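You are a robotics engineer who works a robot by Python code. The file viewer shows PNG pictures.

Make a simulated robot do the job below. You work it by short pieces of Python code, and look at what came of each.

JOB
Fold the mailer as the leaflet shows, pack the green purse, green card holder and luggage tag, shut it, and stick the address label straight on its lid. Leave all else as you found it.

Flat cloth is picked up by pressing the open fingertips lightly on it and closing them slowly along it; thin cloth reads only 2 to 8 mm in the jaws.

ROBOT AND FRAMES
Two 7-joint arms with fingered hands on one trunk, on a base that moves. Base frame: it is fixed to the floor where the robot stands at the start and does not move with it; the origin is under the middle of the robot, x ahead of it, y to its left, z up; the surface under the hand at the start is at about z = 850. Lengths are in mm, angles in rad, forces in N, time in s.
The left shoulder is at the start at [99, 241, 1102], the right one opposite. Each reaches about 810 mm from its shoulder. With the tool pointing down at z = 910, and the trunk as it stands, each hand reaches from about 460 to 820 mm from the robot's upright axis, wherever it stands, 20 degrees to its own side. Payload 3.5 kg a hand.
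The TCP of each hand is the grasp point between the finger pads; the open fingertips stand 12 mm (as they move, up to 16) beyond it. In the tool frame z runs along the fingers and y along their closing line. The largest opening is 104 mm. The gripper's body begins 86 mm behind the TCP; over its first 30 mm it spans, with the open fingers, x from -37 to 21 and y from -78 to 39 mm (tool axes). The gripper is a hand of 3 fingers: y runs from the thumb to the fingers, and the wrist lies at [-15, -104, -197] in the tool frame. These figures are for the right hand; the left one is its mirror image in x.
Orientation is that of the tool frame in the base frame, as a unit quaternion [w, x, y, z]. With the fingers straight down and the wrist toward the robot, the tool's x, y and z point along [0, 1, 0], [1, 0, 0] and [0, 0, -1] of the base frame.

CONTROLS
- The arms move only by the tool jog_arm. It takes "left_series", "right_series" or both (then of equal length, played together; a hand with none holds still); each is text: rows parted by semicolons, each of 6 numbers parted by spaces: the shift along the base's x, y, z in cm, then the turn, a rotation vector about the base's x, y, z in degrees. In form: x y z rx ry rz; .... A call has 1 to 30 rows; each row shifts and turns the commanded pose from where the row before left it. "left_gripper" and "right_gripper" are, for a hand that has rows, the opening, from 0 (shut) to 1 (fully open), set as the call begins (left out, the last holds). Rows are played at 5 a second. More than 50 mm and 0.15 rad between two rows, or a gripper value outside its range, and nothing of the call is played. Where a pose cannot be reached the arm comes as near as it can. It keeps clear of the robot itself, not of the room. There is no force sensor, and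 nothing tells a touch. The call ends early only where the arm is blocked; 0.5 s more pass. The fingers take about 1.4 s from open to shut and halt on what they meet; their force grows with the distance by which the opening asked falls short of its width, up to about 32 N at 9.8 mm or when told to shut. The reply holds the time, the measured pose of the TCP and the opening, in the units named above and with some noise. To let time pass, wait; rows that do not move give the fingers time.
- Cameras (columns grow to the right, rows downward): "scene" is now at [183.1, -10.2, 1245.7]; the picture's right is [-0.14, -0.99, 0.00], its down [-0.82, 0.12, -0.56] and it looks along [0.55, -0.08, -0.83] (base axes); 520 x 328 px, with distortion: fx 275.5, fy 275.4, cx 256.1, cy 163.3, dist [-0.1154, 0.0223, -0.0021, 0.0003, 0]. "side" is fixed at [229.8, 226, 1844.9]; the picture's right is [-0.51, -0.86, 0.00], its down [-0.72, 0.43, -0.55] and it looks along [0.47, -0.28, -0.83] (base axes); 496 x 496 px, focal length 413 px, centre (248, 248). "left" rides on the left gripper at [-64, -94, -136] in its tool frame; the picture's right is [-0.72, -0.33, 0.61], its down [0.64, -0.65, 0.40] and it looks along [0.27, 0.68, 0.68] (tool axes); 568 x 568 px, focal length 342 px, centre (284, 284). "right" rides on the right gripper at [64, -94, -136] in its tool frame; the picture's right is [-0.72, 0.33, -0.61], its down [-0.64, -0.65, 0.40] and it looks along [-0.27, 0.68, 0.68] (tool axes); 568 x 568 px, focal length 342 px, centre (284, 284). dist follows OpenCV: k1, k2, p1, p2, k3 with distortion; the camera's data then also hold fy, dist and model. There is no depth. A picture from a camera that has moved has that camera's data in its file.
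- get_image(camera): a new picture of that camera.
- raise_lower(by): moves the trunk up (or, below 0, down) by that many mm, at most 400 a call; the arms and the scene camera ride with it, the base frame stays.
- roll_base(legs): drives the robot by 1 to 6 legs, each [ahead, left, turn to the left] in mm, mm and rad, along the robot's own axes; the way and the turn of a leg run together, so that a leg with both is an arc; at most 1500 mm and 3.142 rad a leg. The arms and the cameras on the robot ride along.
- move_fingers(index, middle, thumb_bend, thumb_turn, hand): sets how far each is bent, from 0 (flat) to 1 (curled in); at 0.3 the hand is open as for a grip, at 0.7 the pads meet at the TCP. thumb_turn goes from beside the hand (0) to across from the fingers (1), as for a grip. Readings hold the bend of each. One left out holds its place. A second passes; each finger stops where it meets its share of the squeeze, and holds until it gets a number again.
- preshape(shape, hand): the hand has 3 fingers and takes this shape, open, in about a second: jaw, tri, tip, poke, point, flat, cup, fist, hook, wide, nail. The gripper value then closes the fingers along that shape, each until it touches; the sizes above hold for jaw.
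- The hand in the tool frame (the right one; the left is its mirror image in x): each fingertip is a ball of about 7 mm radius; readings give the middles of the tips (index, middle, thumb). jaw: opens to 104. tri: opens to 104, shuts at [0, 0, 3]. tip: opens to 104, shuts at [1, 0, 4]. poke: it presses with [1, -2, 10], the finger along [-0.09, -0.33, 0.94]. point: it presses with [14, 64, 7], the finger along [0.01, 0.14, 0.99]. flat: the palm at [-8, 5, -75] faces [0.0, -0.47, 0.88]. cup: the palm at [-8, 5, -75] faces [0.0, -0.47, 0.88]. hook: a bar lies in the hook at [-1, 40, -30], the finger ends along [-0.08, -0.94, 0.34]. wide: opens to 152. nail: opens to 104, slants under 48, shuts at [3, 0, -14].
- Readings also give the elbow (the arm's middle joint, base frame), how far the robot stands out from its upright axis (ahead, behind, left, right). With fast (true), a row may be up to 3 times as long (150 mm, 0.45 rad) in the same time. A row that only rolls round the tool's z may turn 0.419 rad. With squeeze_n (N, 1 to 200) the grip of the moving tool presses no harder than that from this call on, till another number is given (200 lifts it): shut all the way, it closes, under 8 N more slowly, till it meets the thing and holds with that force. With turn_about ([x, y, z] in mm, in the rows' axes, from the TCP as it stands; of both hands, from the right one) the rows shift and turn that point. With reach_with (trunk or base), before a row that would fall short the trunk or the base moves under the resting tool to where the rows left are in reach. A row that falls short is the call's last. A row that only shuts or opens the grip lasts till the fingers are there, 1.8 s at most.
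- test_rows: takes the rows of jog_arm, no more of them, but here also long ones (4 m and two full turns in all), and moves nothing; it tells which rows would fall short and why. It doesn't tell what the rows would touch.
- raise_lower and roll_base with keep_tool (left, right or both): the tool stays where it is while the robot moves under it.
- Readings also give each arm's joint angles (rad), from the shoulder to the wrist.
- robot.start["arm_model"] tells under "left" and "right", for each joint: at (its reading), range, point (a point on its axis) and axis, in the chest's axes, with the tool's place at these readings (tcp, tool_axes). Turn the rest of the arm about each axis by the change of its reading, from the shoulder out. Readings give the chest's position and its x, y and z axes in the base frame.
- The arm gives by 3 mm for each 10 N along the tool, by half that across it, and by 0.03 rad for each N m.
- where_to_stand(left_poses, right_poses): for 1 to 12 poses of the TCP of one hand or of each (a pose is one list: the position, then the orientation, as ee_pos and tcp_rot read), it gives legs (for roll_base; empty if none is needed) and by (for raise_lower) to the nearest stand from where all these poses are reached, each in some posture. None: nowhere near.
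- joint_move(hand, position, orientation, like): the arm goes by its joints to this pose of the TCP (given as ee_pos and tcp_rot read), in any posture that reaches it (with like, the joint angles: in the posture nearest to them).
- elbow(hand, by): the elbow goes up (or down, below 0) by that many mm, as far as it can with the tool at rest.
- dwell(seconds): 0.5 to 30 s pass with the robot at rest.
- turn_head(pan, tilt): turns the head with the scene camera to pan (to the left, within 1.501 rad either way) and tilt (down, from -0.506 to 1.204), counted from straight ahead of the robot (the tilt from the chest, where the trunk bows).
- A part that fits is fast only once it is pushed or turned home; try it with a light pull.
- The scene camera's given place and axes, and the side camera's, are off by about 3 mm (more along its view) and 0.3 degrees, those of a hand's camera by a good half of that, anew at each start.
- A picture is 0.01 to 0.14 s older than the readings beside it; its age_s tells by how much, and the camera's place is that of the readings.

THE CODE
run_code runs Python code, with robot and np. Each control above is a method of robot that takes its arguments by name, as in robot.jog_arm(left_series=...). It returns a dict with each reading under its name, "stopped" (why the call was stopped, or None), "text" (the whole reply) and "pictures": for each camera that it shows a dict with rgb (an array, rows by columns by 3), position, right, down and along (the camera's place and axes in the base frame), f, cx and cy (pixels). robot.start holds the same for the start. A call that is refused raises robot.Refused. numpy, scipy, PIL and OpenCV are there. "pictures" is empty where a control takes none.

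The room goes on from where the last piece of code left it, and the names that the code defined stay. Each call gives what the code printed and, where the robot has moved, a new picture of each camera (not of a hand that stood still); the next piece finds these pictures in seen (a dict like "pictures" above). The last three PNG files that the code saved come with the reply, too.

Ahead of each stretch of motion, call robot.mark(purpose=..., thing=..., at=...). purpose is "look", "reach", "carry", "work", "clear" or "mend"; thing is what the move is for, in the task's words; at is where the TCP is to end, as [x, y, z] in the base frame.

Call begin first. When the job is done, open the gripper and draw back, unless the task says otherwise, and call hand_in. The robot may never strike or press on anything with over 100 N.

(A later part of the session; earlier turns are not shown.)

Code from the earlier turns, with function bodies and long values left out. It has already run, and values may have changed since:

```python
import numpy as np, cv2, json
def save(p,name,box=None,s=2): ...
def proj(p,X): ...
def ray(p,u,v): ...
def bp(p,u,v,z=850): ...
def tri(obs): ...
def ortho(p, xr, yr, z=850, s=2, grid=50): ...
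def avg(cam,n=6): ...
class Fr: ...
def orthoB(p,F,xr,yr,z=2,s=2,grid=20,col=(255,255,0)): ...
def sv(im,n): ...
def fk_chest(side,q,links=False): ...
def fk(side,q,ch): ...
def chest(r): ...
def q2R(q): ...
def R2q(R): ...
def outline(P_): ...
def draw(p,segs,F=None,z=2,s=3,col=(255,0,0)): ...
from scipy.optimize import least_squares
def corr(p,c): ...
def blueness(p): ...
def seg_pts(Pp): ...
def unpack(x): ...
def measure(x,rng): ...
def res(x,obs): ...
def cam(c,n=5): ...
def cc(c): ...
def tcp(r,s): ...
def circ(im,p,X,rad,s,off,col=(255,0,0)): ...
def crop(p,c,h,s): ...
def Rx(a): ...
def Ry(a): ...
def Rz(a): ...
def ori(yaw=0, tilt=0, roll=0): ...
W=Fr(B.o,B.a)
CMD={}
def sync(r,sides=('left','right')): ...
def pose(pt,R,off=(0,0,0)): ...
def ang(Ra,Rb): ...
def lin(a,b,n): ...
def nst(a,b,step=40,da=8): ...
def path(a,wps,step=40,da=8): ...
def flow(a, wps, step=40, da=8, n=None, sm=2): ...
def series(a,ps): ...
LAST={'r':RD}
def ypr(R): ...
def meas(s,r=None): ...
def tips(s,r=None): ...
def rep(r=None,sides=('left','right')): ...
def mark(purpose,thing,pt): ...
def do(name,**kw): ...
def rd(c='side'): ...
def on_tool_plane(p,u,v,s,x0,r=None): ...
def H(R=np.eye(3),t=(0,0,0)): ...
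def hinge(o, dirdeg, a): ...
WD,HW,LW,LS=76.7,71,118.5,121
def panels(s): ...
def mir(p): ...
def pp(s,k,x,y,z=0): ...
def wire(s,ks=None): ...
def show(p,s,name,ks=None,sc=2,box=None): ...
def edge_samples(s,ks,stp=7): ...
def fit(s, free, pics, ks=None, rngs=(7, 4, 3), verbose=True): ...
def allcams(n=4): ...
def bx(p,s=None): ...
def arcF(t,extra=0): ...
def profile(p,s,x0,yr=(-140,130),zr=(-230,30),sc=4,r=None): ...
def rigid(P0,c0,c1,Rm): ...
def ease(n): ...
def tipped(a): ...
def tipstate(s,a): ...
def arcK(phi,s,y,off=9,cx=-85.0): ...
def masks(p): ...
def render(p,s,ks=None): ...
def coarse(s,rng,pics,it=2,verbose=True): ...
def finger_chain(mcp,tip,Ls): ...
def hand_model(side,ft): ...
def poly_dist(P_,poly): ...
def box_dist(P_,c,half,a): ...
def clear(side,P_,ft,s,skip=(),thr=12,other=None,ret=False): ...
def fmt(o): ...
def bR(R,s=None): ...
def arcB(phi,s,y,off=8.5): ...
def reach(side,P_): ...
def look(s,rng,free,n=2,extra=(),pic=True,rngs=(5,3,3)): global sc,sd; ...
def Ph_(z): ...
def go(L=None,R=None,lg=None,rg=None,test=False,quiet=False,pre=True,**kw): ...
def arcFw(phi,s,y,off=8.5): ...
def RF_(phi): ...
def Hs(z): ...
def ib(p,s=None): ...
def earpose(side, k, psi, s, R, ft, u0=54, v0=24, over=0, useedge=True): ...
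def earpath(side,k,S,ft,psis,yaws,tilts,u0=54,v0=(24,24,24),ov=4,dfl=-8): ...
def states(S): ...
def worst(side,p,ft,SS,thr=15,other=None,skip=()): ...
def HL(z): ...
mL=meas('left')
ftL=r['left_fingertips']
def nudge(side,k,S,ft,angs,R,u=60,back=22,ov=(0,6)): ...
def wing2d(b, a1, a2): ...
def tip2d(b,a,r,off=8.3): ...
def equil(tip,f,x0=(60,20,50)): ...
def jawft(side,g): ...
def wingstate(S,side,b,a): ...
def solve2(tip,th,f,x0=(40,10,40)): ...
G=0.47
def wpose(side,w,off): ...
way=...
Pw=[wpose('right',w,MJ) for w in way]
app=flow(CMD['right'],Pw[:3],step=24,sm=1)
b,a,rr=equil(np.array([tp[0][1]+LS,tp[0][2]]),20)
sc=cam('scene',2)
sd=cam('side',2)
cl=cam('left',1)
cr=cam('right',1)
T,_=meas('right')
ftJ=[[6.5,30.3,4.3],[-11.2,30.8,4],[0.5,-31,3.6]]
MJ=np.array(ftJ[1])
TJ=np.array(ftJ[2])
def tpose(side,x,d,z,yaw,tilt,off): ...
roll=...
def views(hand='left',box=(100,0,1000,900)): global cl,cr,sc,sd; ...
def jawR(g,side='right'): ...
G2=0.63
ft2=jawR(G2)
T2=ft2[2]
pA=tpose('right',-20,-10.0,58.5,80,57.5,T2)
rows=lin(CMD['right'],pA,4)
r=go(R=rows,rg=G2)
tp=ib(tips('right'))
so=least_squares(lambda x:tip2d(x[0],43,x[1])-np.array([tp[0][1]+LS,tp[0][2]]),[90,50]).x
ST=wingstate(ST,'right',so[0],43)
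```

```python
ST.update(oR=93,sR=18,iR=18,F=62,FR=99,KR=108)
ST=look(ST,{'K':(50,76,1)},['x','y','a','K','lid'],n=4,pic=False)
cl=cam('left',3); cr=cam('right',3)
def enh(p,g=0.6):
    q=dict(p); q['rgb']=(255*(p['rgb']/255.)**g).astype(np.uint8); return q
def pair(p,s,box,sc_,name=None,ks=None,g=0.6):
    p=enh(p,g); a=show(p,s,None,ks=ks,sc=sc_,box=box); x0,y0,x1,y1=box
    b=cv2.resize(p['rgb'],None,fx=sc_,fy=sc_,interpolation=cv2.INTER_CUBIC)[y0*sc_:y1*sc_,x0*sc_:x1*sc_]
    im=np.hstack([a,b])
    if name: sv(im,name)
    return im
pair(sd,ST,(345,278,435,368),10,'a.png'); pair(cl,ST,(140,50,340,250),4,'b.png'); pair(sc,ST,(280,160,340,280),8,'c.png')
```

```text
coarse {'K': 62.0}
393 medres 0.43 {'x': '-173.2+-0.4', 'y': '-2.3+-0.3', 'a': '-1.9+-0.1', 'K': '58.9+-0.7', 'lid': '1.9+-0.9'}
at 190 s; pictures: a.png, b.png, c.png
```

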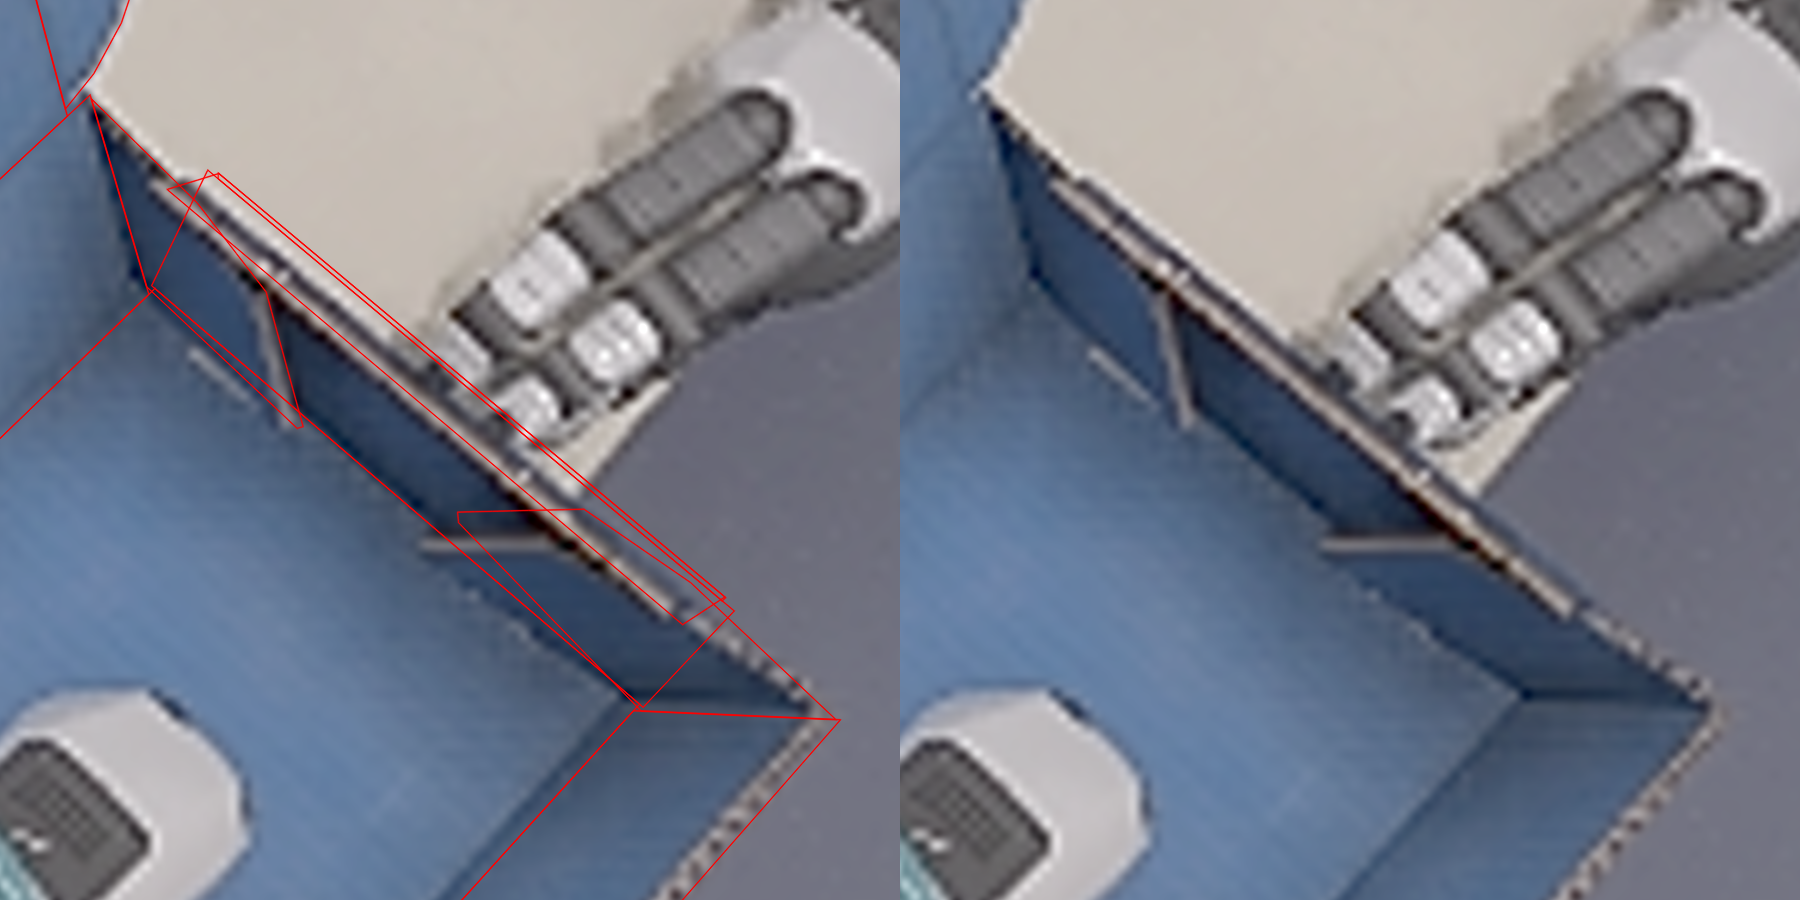

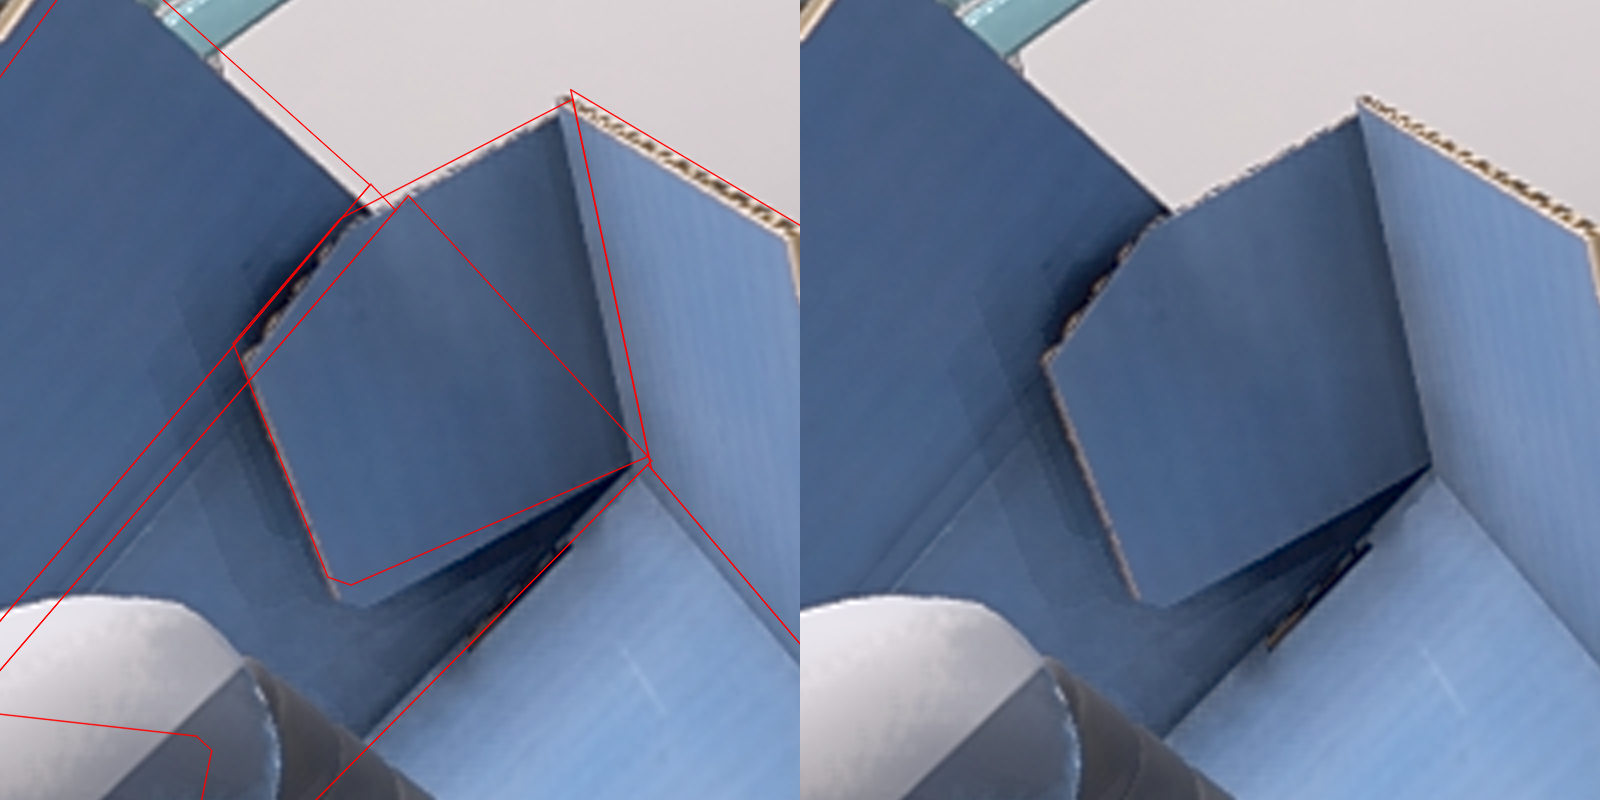

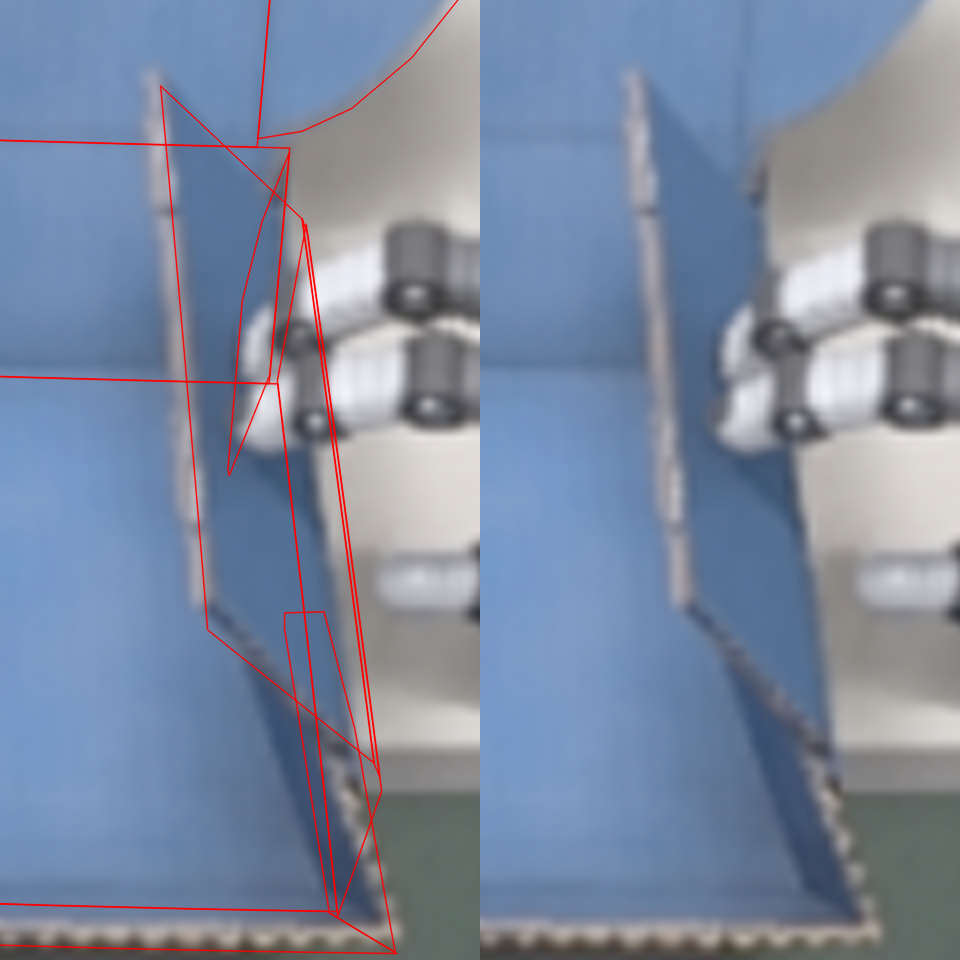

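```python
ST.update(x=-170.8,y=-3.2,a=-1.5,K=61.5,lid=0,oR=95.5,sR=16,iR=16,F=62,FR=107,KR=110)
T,_=meas('right'); CMD['right']=(CMD['right'][0]+0.8*(T-CMD['right'][0]),CMD['right'][1])
ft2=np.array([[6.2,39,3.5],[-10.9,38.9,3.5],[0.1,-40.3,3.2]]); T2=ft2[2]
roll=[tpose('right',-19,-10,57,82,51,T2),tpose('right',-17,-9.6,56,84,45,T2),tpose('right',-16,-9.3,55,85,39,T2),tpose('right',-15,-9.0,53,86,33,T2),tpose('right',-14,-8.8,51,87,27.5,T2)]
for p in roll:
    tp=ib(p[0]+ft2@p[1].T); t=np.array([tp[0][1]+LS,tp[0][2]])
    so=least_squares(lambda x:tip2d(90,x[0],x[1])-t,[60,50]).x
    print(tp.round(0).tolist(),so.round(0),equil(t,22,(90,so[0],so[1])).round(0),fmt(clear('right',p,ft2,wingstate(ST,'right',90,so[0]),thr=10,other=(mL,ftL))))
mark('work','mailer right inner wall',roll[-1][0])
r=go(R=roll); tp=ib(tips('right')); print(tp)
so=least_squares(lambda x:tip2d(90,x[0],x[1])-np.array([tp[0][1]+LS,tp[0][2]]),[60,50]).x; print(so)
ST=wingstate(ST,'right',90,so[0]); ST.update(FR=100,KR=100)
def views2(sdbox=(345,278,435,368),clbox=(120,50,380,260),crbox=(0,150,400,550)):
    global sc,sd,cl,cr
    sc=cam('scene',3); sd=cam('side',3); cl=cam('left',2); cr=cam('right',2)
    pair(sd,ST,sdbox,9,'a.png'); pair(cl,ST,clbox,3,'b.png'); pair(cr,ST,crbox,2,'c.png')
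views2()
print(fit(ST,['K'],[sc,sd],ks=['lid','tuck','lL','lR'],rngs=(8,5,3))['K'])
```

```text
[[-18.0, -81.0, 118.0], [-1.0, -83.0, 118.0], [-19.0, -131.0, 57.0]] [53. 53.] [93. 47. 45.] iR/idxtip:0.3 oR/thtip:1.5 iR/midtip:1.7
[[-17.0, -74.0, 112.0], [-0.0, -76.0, 112.0], [-17.0, -131.0, 56.0]] [62. 54.] [100.  44.  38.] iR/idxtip:0.3 oR/thtip:1.1 iR/midtip:1.1
[[-17.0, -68.0, 105.0], [0.0, -70.0, 105.0], [-16.0, -130.0, 55.0]] [71. 55.] [107.  42.  33.] iR/idxtip:0.3 oR/thtip:0.8 iR/midtip:0.8
[[-16.0, -63.0, 96.0], [1.0, -64.0, 96.0], [-15.0, -130.0, 53.0]] [80. 56.] [113.  41.  28.] iR/idxtip:0.3 oR/thtip:0.5 iR/midtip:0.5
[[-16.0, -59.0, 87.0], [1.0, -60.0, 87.0], [-14.0, -130.0, 51.0]] [89. 57.] [119.  41.  24.] oR/thtip:0.3 iR/idxtip:0.3 iR/midtip:0.3
right T [-185.8  -97.5   73.9] ypr [85.2 27.7 -0.1] err [-0.4  1.   1.5] aerr [ 0.2 -0.1 -0.3] gap 66.4 bend [0.45, 0.44, 0.45, 0.99]
   tips [[-188.9, -60.4, 88.2], [-172.0, -60.2, 89.2], [-188.8, -131.6, 52.3]] q [1.656, 0.944, -2.103, 1.878, -0.143, 0.443, 1.274]
[[ -16.6  -57.7   88.2]
 [   0.3  -57.    89.2]
 [ -14.6 -128.8   52.3]]
[88.4 58.7]
194 medres 0.28 {'K': '61.0+-0.1'}
61.023150221112836
at 191 s; pictures: scene, right, side, a.png, b.png, c.png
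```

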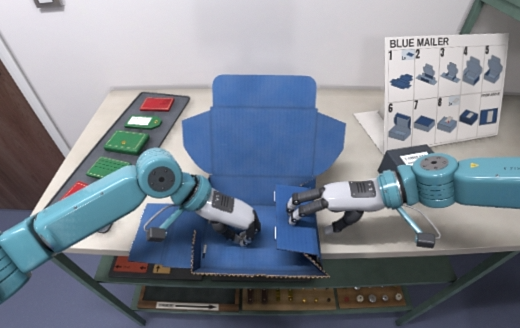

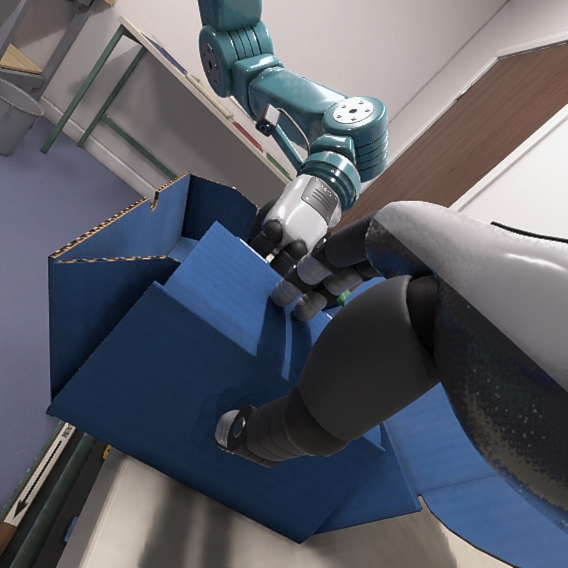

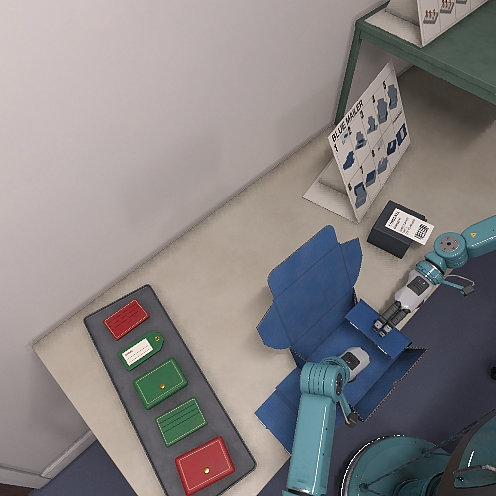

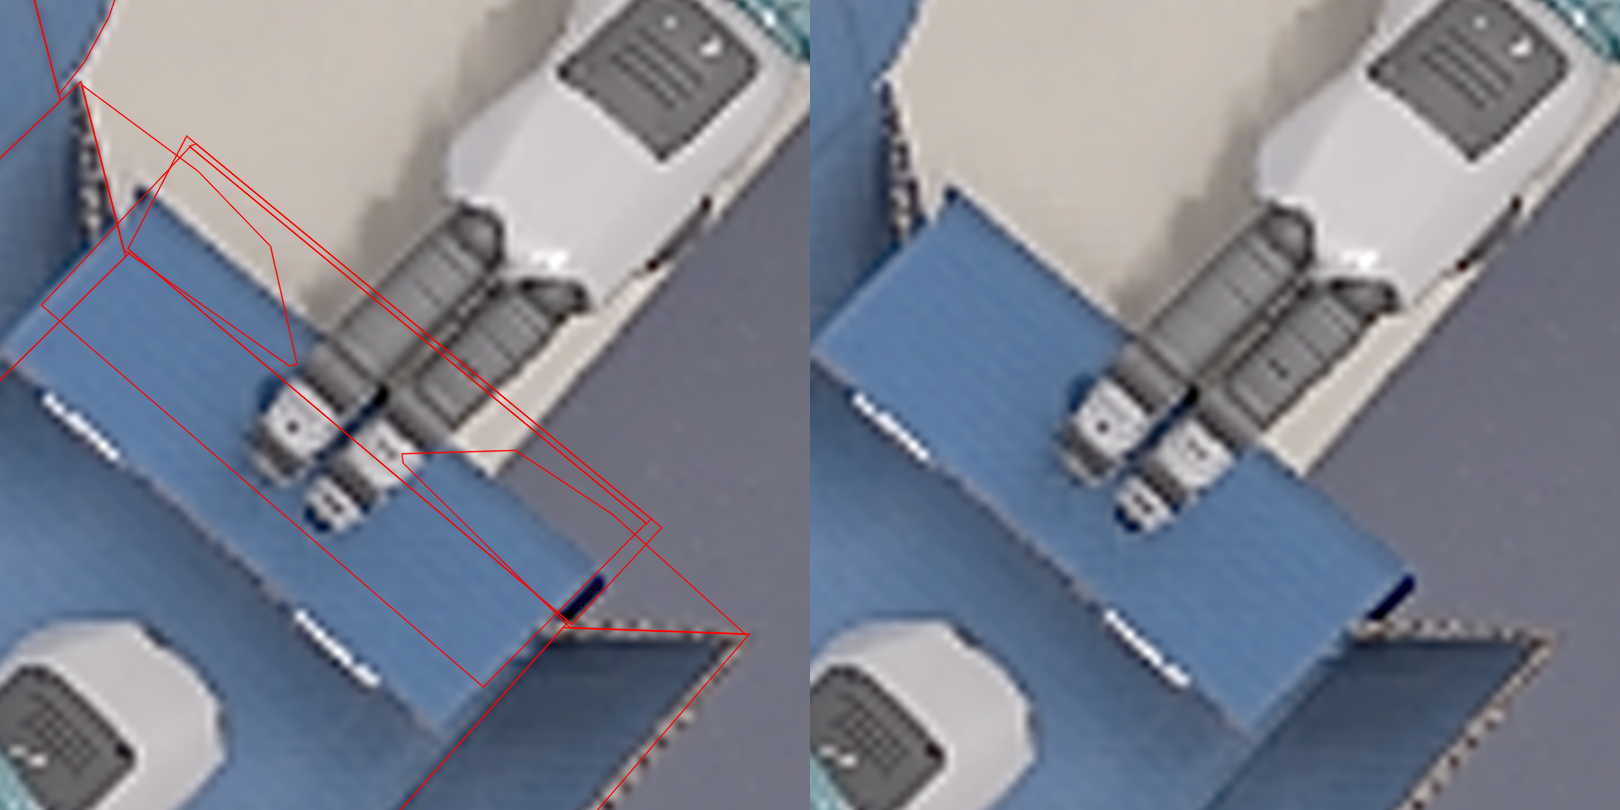

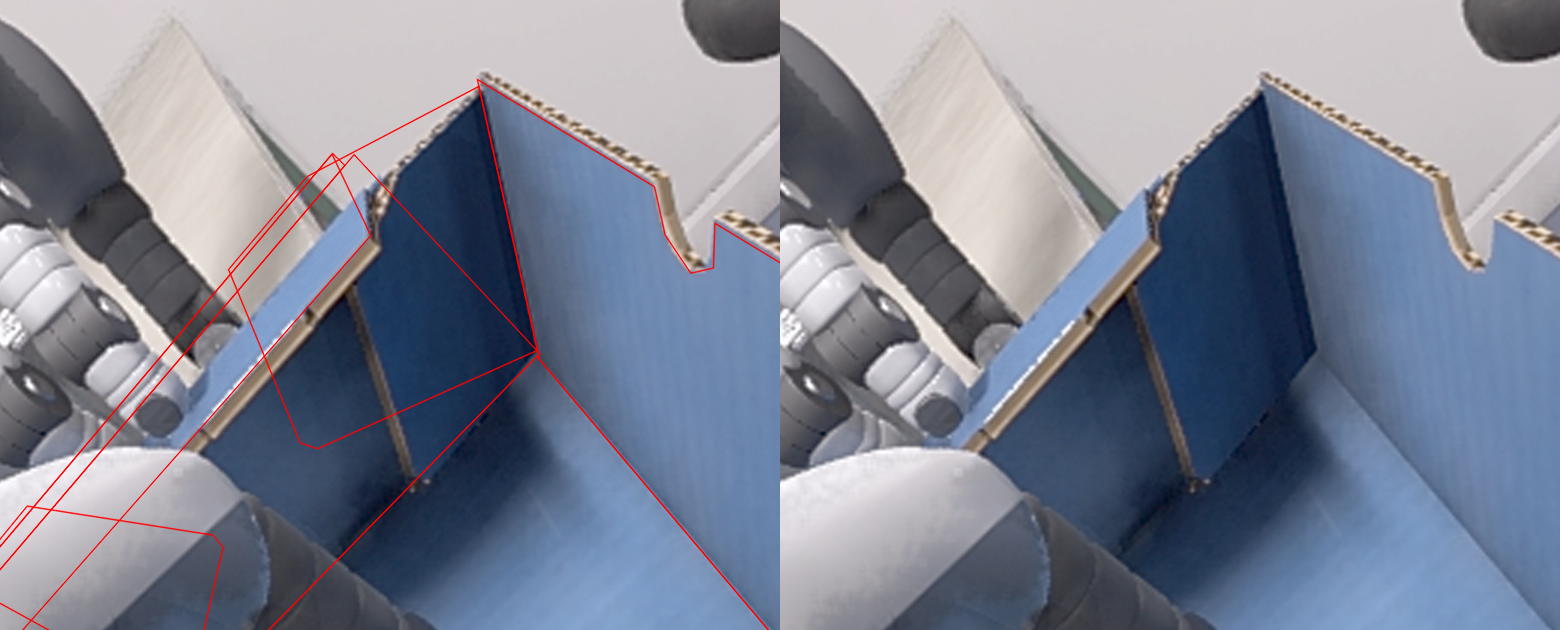

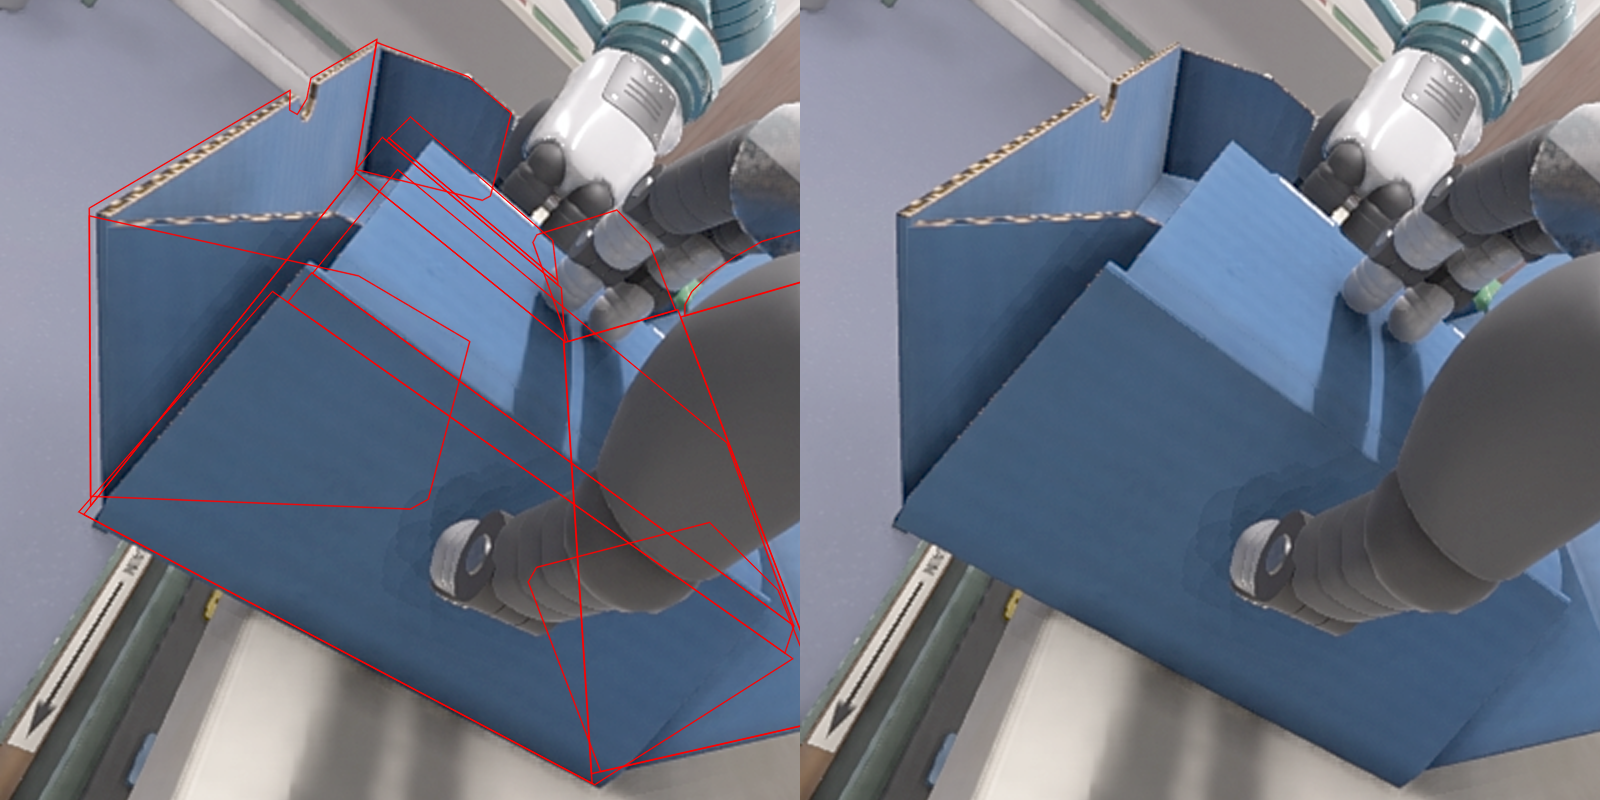

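```python
so=least_squares(lambda x:tip2d(107,x[0],x[1])-np.array([tp[0][1]+LS,tp[0][2]]),[60,50]).x; print(so)
t=tip2d(89,82,so[1]); th=np.array([-9.5,54]); v=t-th; d=np.linalg.norm(v); tl=np.degrees(np.arctan2(v[1],v[0])); print(t,d,tl)
def gof(d): return 0.47+(d-61.8)/(79.3-61.8)*0.16
def jawd(d,side='right'):
    sg=1 if side=='right' else -1
    return np.array([[6.3*sg,d/2-0.4,4.0],[-11*sg,d/2-0.3,3.8],[0.3*sg,-d/2-0.4,3.4]])
pB=tpose('right',-14,th[0],th[1],87,tl,jawd(d)[2])
mark('mend','mailer right outer wall',pB[0])
r=go(R=lin(CMD['right'],pB,3),rg=gof(d)); tp=ib(tips('right')); print(tp)
so=least_squares(lambda x:tip2d(90,x[0],x[1])-np.array([tp[0][1]+LS,tp[0][2]]),[60,50]).x; print(so)
ST=wingstate(ST,'right',90,so[0]); ST.update(FR=112,KR=112,K=61)
views2()
print(fit(ST,['K'],[sc,sd],ks=['lid','tuck','lL','lR'],rngs=(8,5,3))['K'])
```

```text
[65.  38.5]
[40.  92.8] 62.83897175736609 38.09460220131124
right T [-187.5 -108.9   77.1] ypr [85.6 37.8 -0. ] err [-1.4  1.5  0.8] aerr [-0.3 -0.   0.1] gap 43.6 bend [0.54, 0.52, 0.57, 1.0]
   tips [[-190.9, -84.7, 90.7], [-174.3, -83.0, 93.5], [-189.5, -124.9, 62.3]] q [1.438, 1.021, -1.916, 1.799, -0.017, 0.614, 1.065]
[[ -17.9  -82.    90.7]
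 [  -1.4  -79.8   93.5]
 [ -15.6 -122.2   62.3]]
[83.5 35.5]
192 medres 0.25 {'K': '60.0+-0.1'}
59.99198511709126
at 193 s; pictures: scene, right, side, a.png, b.png, c.png
```

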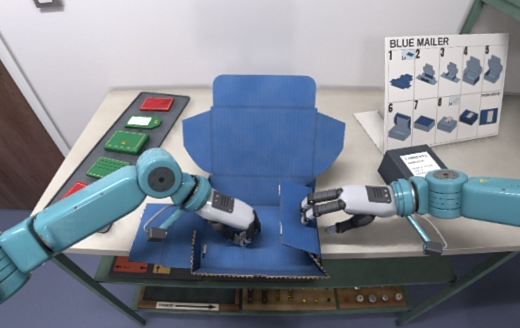

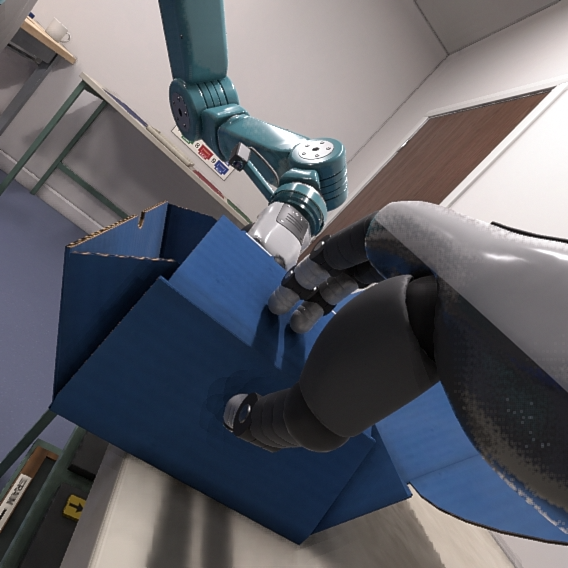

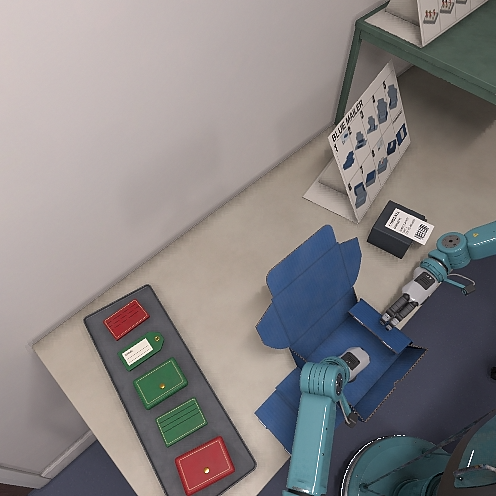

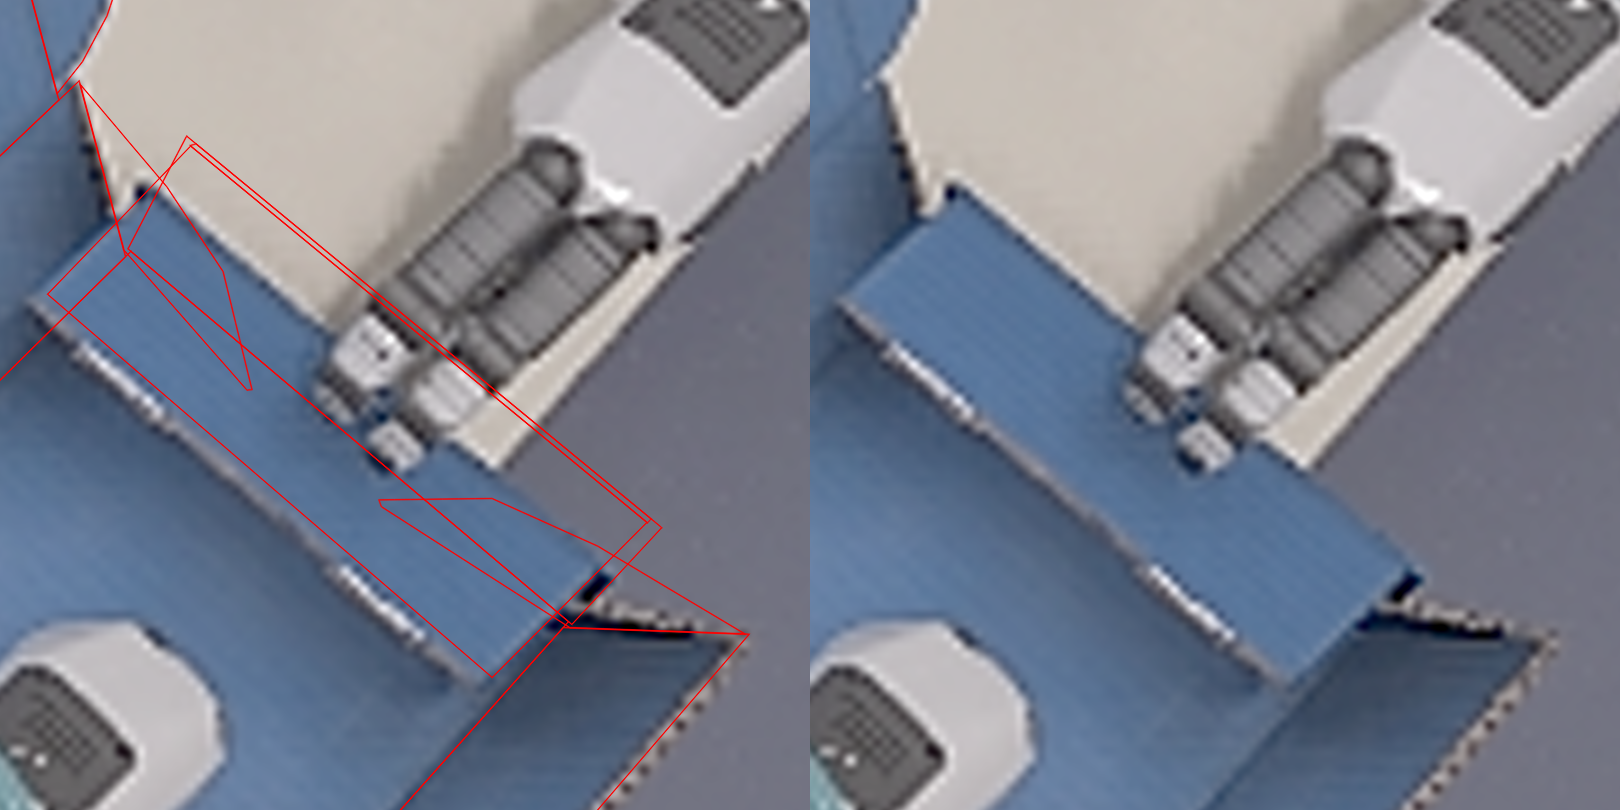

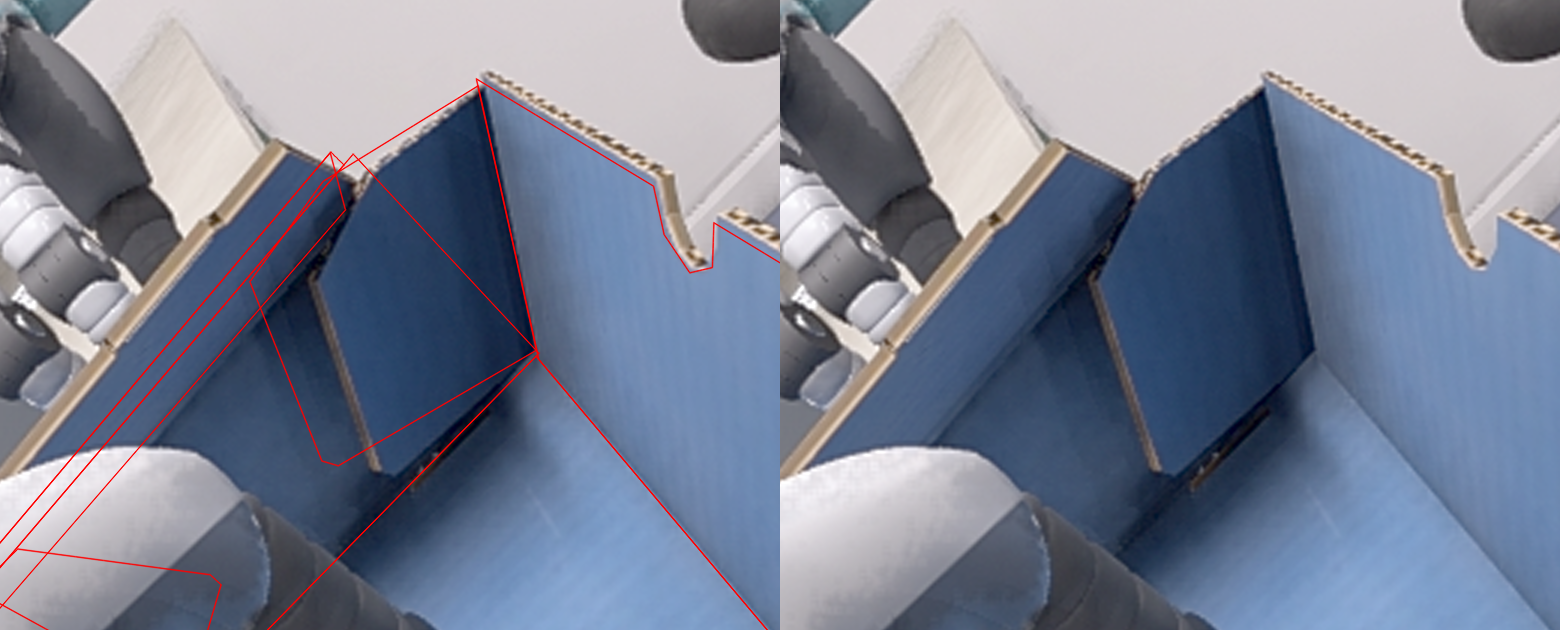

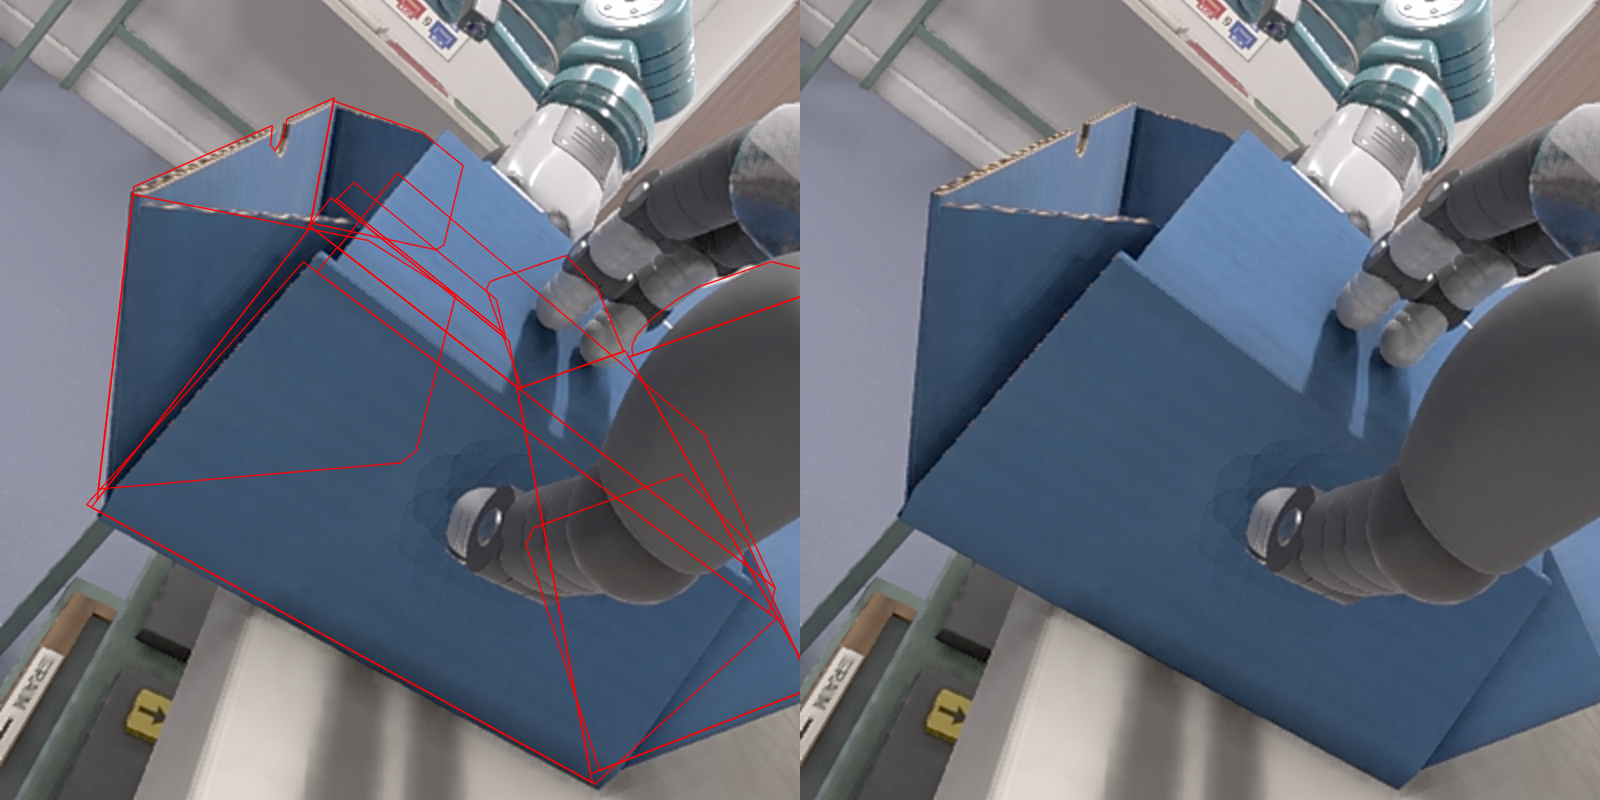

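```python
T,_=meas('right'); CMD['right']=(CMD['right'][0]+0.7*(T-CMD['right'][0]),CMD['right'][1])
d=76; fj=jawd(d)
wps=[tpose('right',-3,18,116,82,54,fj[1]),tpose('right',-6,-18,122,77,62,fj[1]),tpose('right',-10,-56,118,74,64,fj[1])]
rows=flow(CMD['right'],wps,step=26,da=7,sm=1)
for p in rows: print(ib(p[0]+fj@p[1].T).round(0).tolist(),fmt(clear('right',p,fj,None,thr=14)))
mark('mend','mailer right side wall',rows[-1][0])
r=go(R=rows,rg=gof(d)); tp=ib(tips('right')); print(tp)
ST=wingstate(ST,'right',65,25); ST.update(FR=92,KR=92,K=60)
views2(clbox=(60,0,400,280))
print(fit(ST,['K'],[sc,sd],ks=['lid','tuck','lL','lR'],rngs=(8,5,3))['K'])
```

```text
[[-19.0, -83.0, 104.0], [-2.0, -85.0, 104.0], [-17.0, -139.0, 52.0]] 
[[-20.0, -94.0, 111.0], [-2.0, -96.0, 111.0], [-19.0, -144.0, 53.0]] 
[[-21.0, -108.0, 116.0], [-4.0, -110.0, 116.0], [-21.0, -152.0, 54.0]] 
[[-22.0, -128.0, 120.0], [-5.0, -131.0, 120.0], [-24.0, -166.0, 54.0]] 
[[-24.0, -150.0, 120.0], [-8.0, -154.0, 120.0], [-27.0, -185.0, 53.0]] 
[[-27.0, -172.0, 118.0], [-10.0, -177.0, 118.0], [-30.0, -206.0, 50.0]] 
right T [-203.8 -195.5   84.2] ypr [72.5 63.9  0.3] err [-1.9  0.1 -1.6] aerr [-0.   0.3  0. ] gap 61.1 bend [0.46, 0.46, 0.47, 1.0]
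   tips [[-203.6, -174.2, 116.2], [-186.6, -179.5, 116.4], [-207.3, -208.8, 47.9]] q [0.958, 1.196, -1.663, 1.639, 0.44, 1.101, 0.534]
[[ -28.3 -171.8  116.2]
 [ -11.2 -176.6  116.4]
 [ -31.2 -206.5   47.9]]
194 medres 0.23 {'K': '59.5+-0.1'}
59.509243888475694
at 195 s; pictures: scene, right, side, a.png, c.png
```

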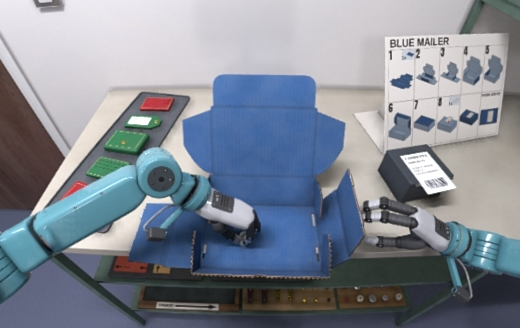

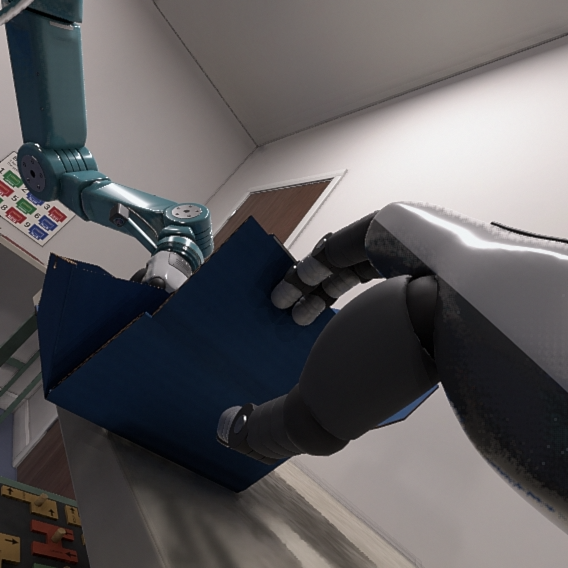

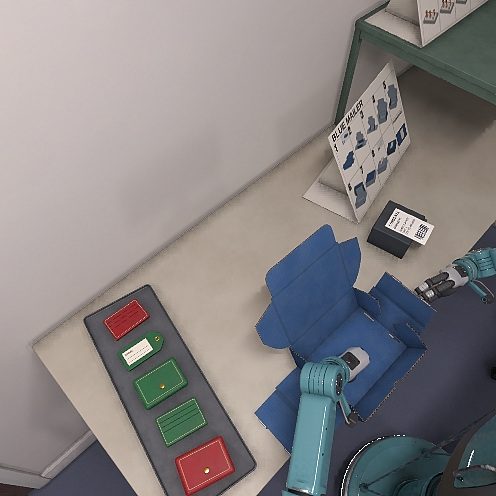

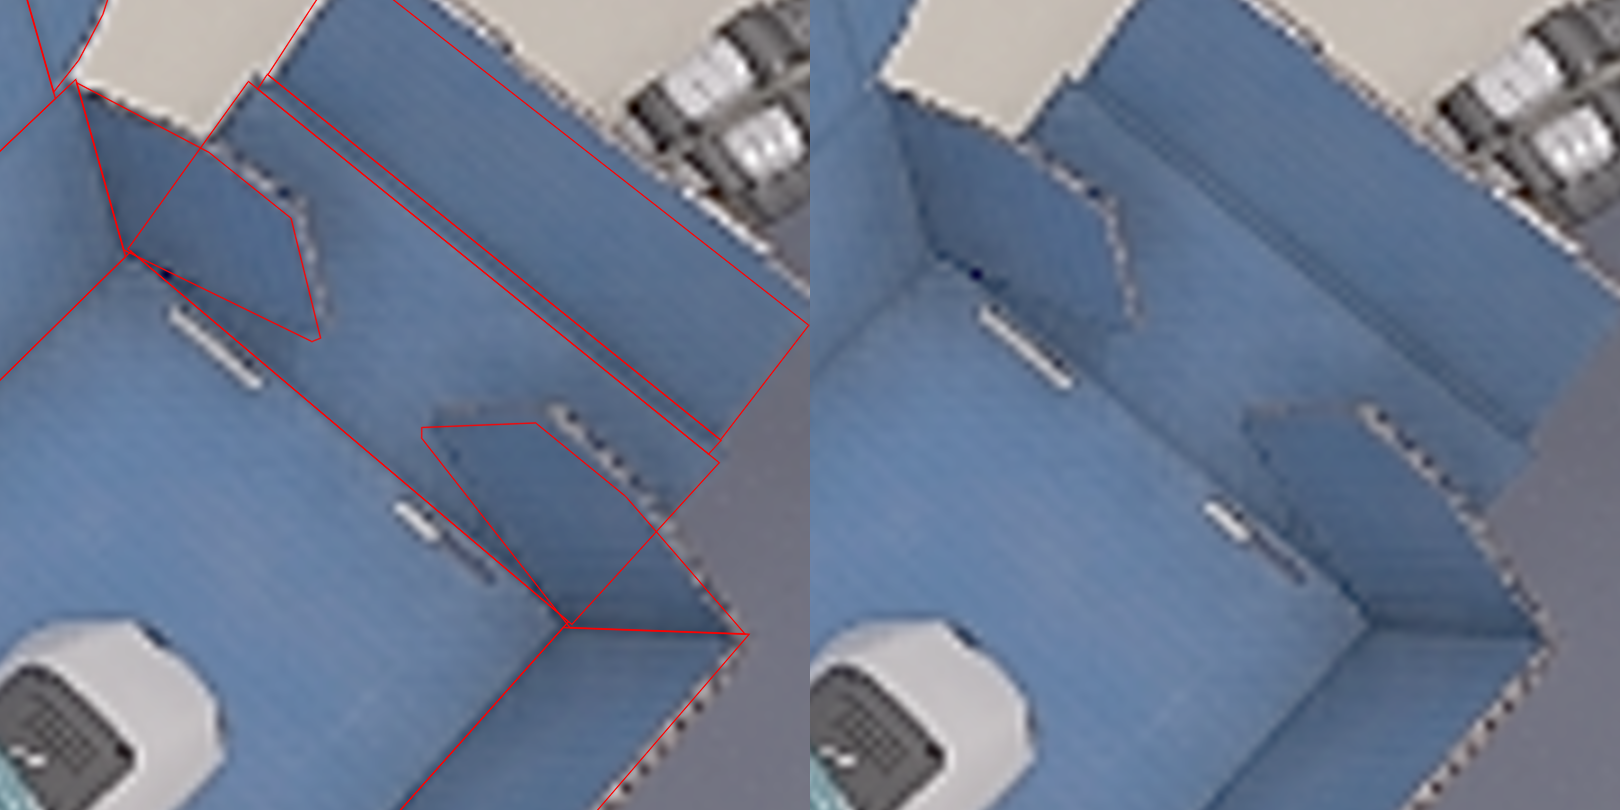

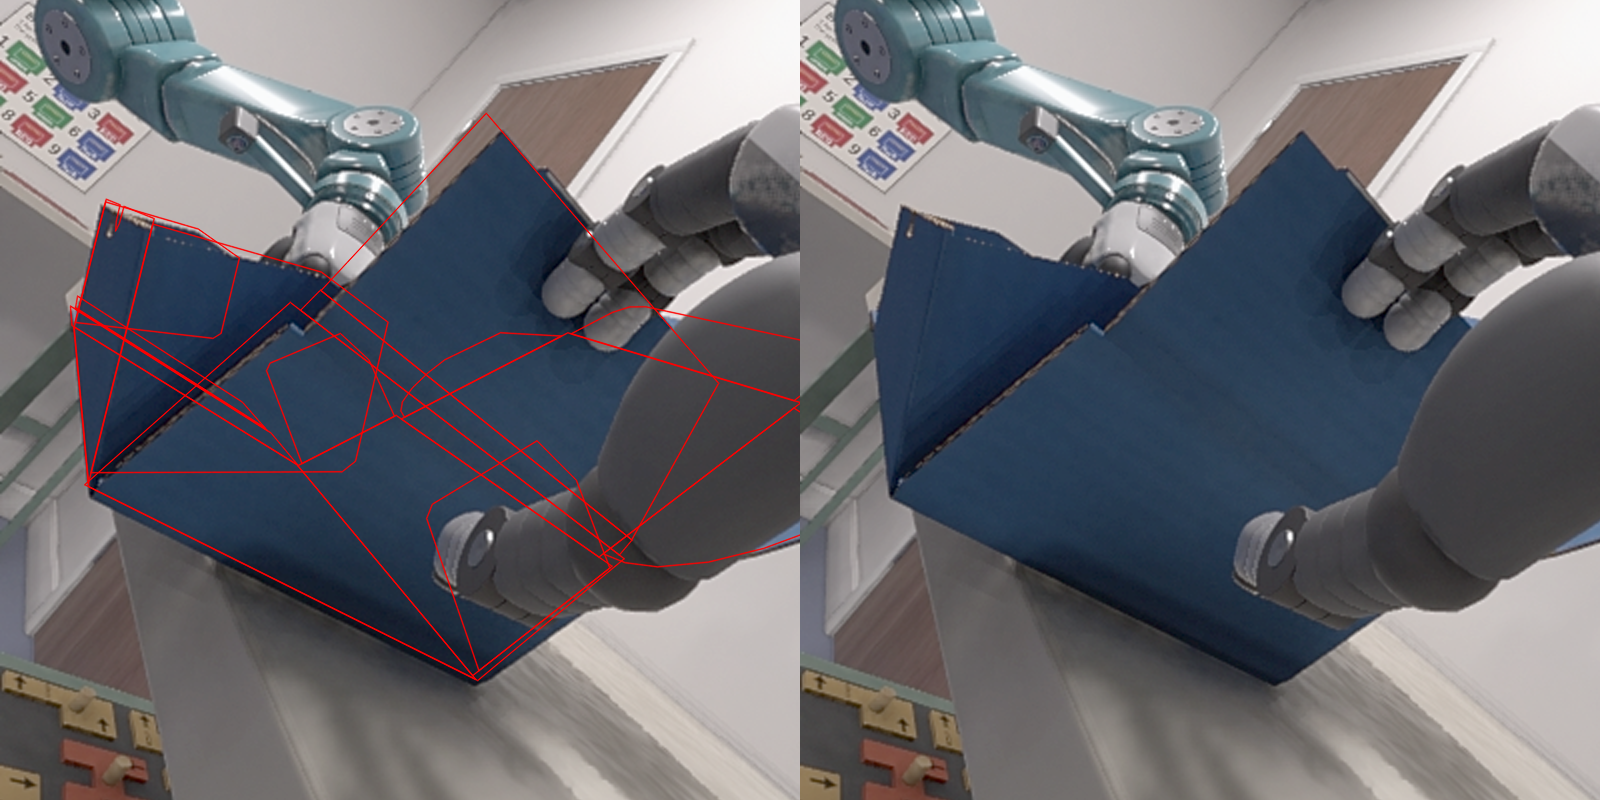

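```python
ST=wingstate(ST,'right',62,19); ST.update(FR=86,KR=86,K=59.5)
def drawhand(p,side,box,s,P_=None,ft=None):
    P_=P_ or meas(side); ft=LAST['r'][side+'_fingertips'] if ft is None else ft
    Hm=hand_model(side,ft); X=P_[0]+Hm[:,:3]@P_[1].T
    uv=proj(p,W.w(X)); dep=(W.w(X)-p['position'])@p['along']
    im=cv2.resize(enh(p)['rgb'],None,fx=s,fy=s,interpolation=cv2.INTER_CUBIC).copy()
    for (u,v),dd,h in list(zip(uv,dep,Hm))[::2]:
        if dd>20 and h[4] in(0,1,2,10,11,12): cv2.circle(im,(int(u*s),int(v*s)),int(h[3]*p['f']/dd*s),{0:(255,0,0),10:(255,0,0),1:(0,255,0),11:(0,255,0)}.get(int(h[4]),(255,255,0)),1)
    x0,y0,x1,y1=box; return im[y0*s:y1*s,x0*s:x1*s]
sv(drawhand(sc,'right',(345,185,465,265),10),'a.png'); sv(drawhand(cr,'right',(180,170,568,480),3),'b.png'); sv(drawhand(cl,'left',(100,180,380,420),4),'c.png')
for g in(1,0.75,0.5,0.25):
    fj=jawd(13+104*g+2*g,'left')
    print(g,[np.round(finger_chain([-11,30,-81],fj[1]*[-1,1,1],[52,27,18])[i]).tolist() for i in(1,2,3)])
```

```text
1 [[-11.0, 62.0, -40.0], [-11.0, 65.0, -13.0], [-11.0, 59.0, 4.0]]
0.75 [[-11.0, 59.0, -38.0], [-11.0, 56.0, -11.0], [-11.0, 46.0, 4.0]]
0.5 [[-11.0, 53.0, -35.0], [-11.0, 46.0, -9.0], [-11.0, 33.0, 4.0]]
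0.25 [[-11.0, 45.0, -31.0], [-11.0, 34.0, -7.0], [-11.0, 19.0, 4.0]]
at 195 s; pictures: a.png, b.png, c.png
```

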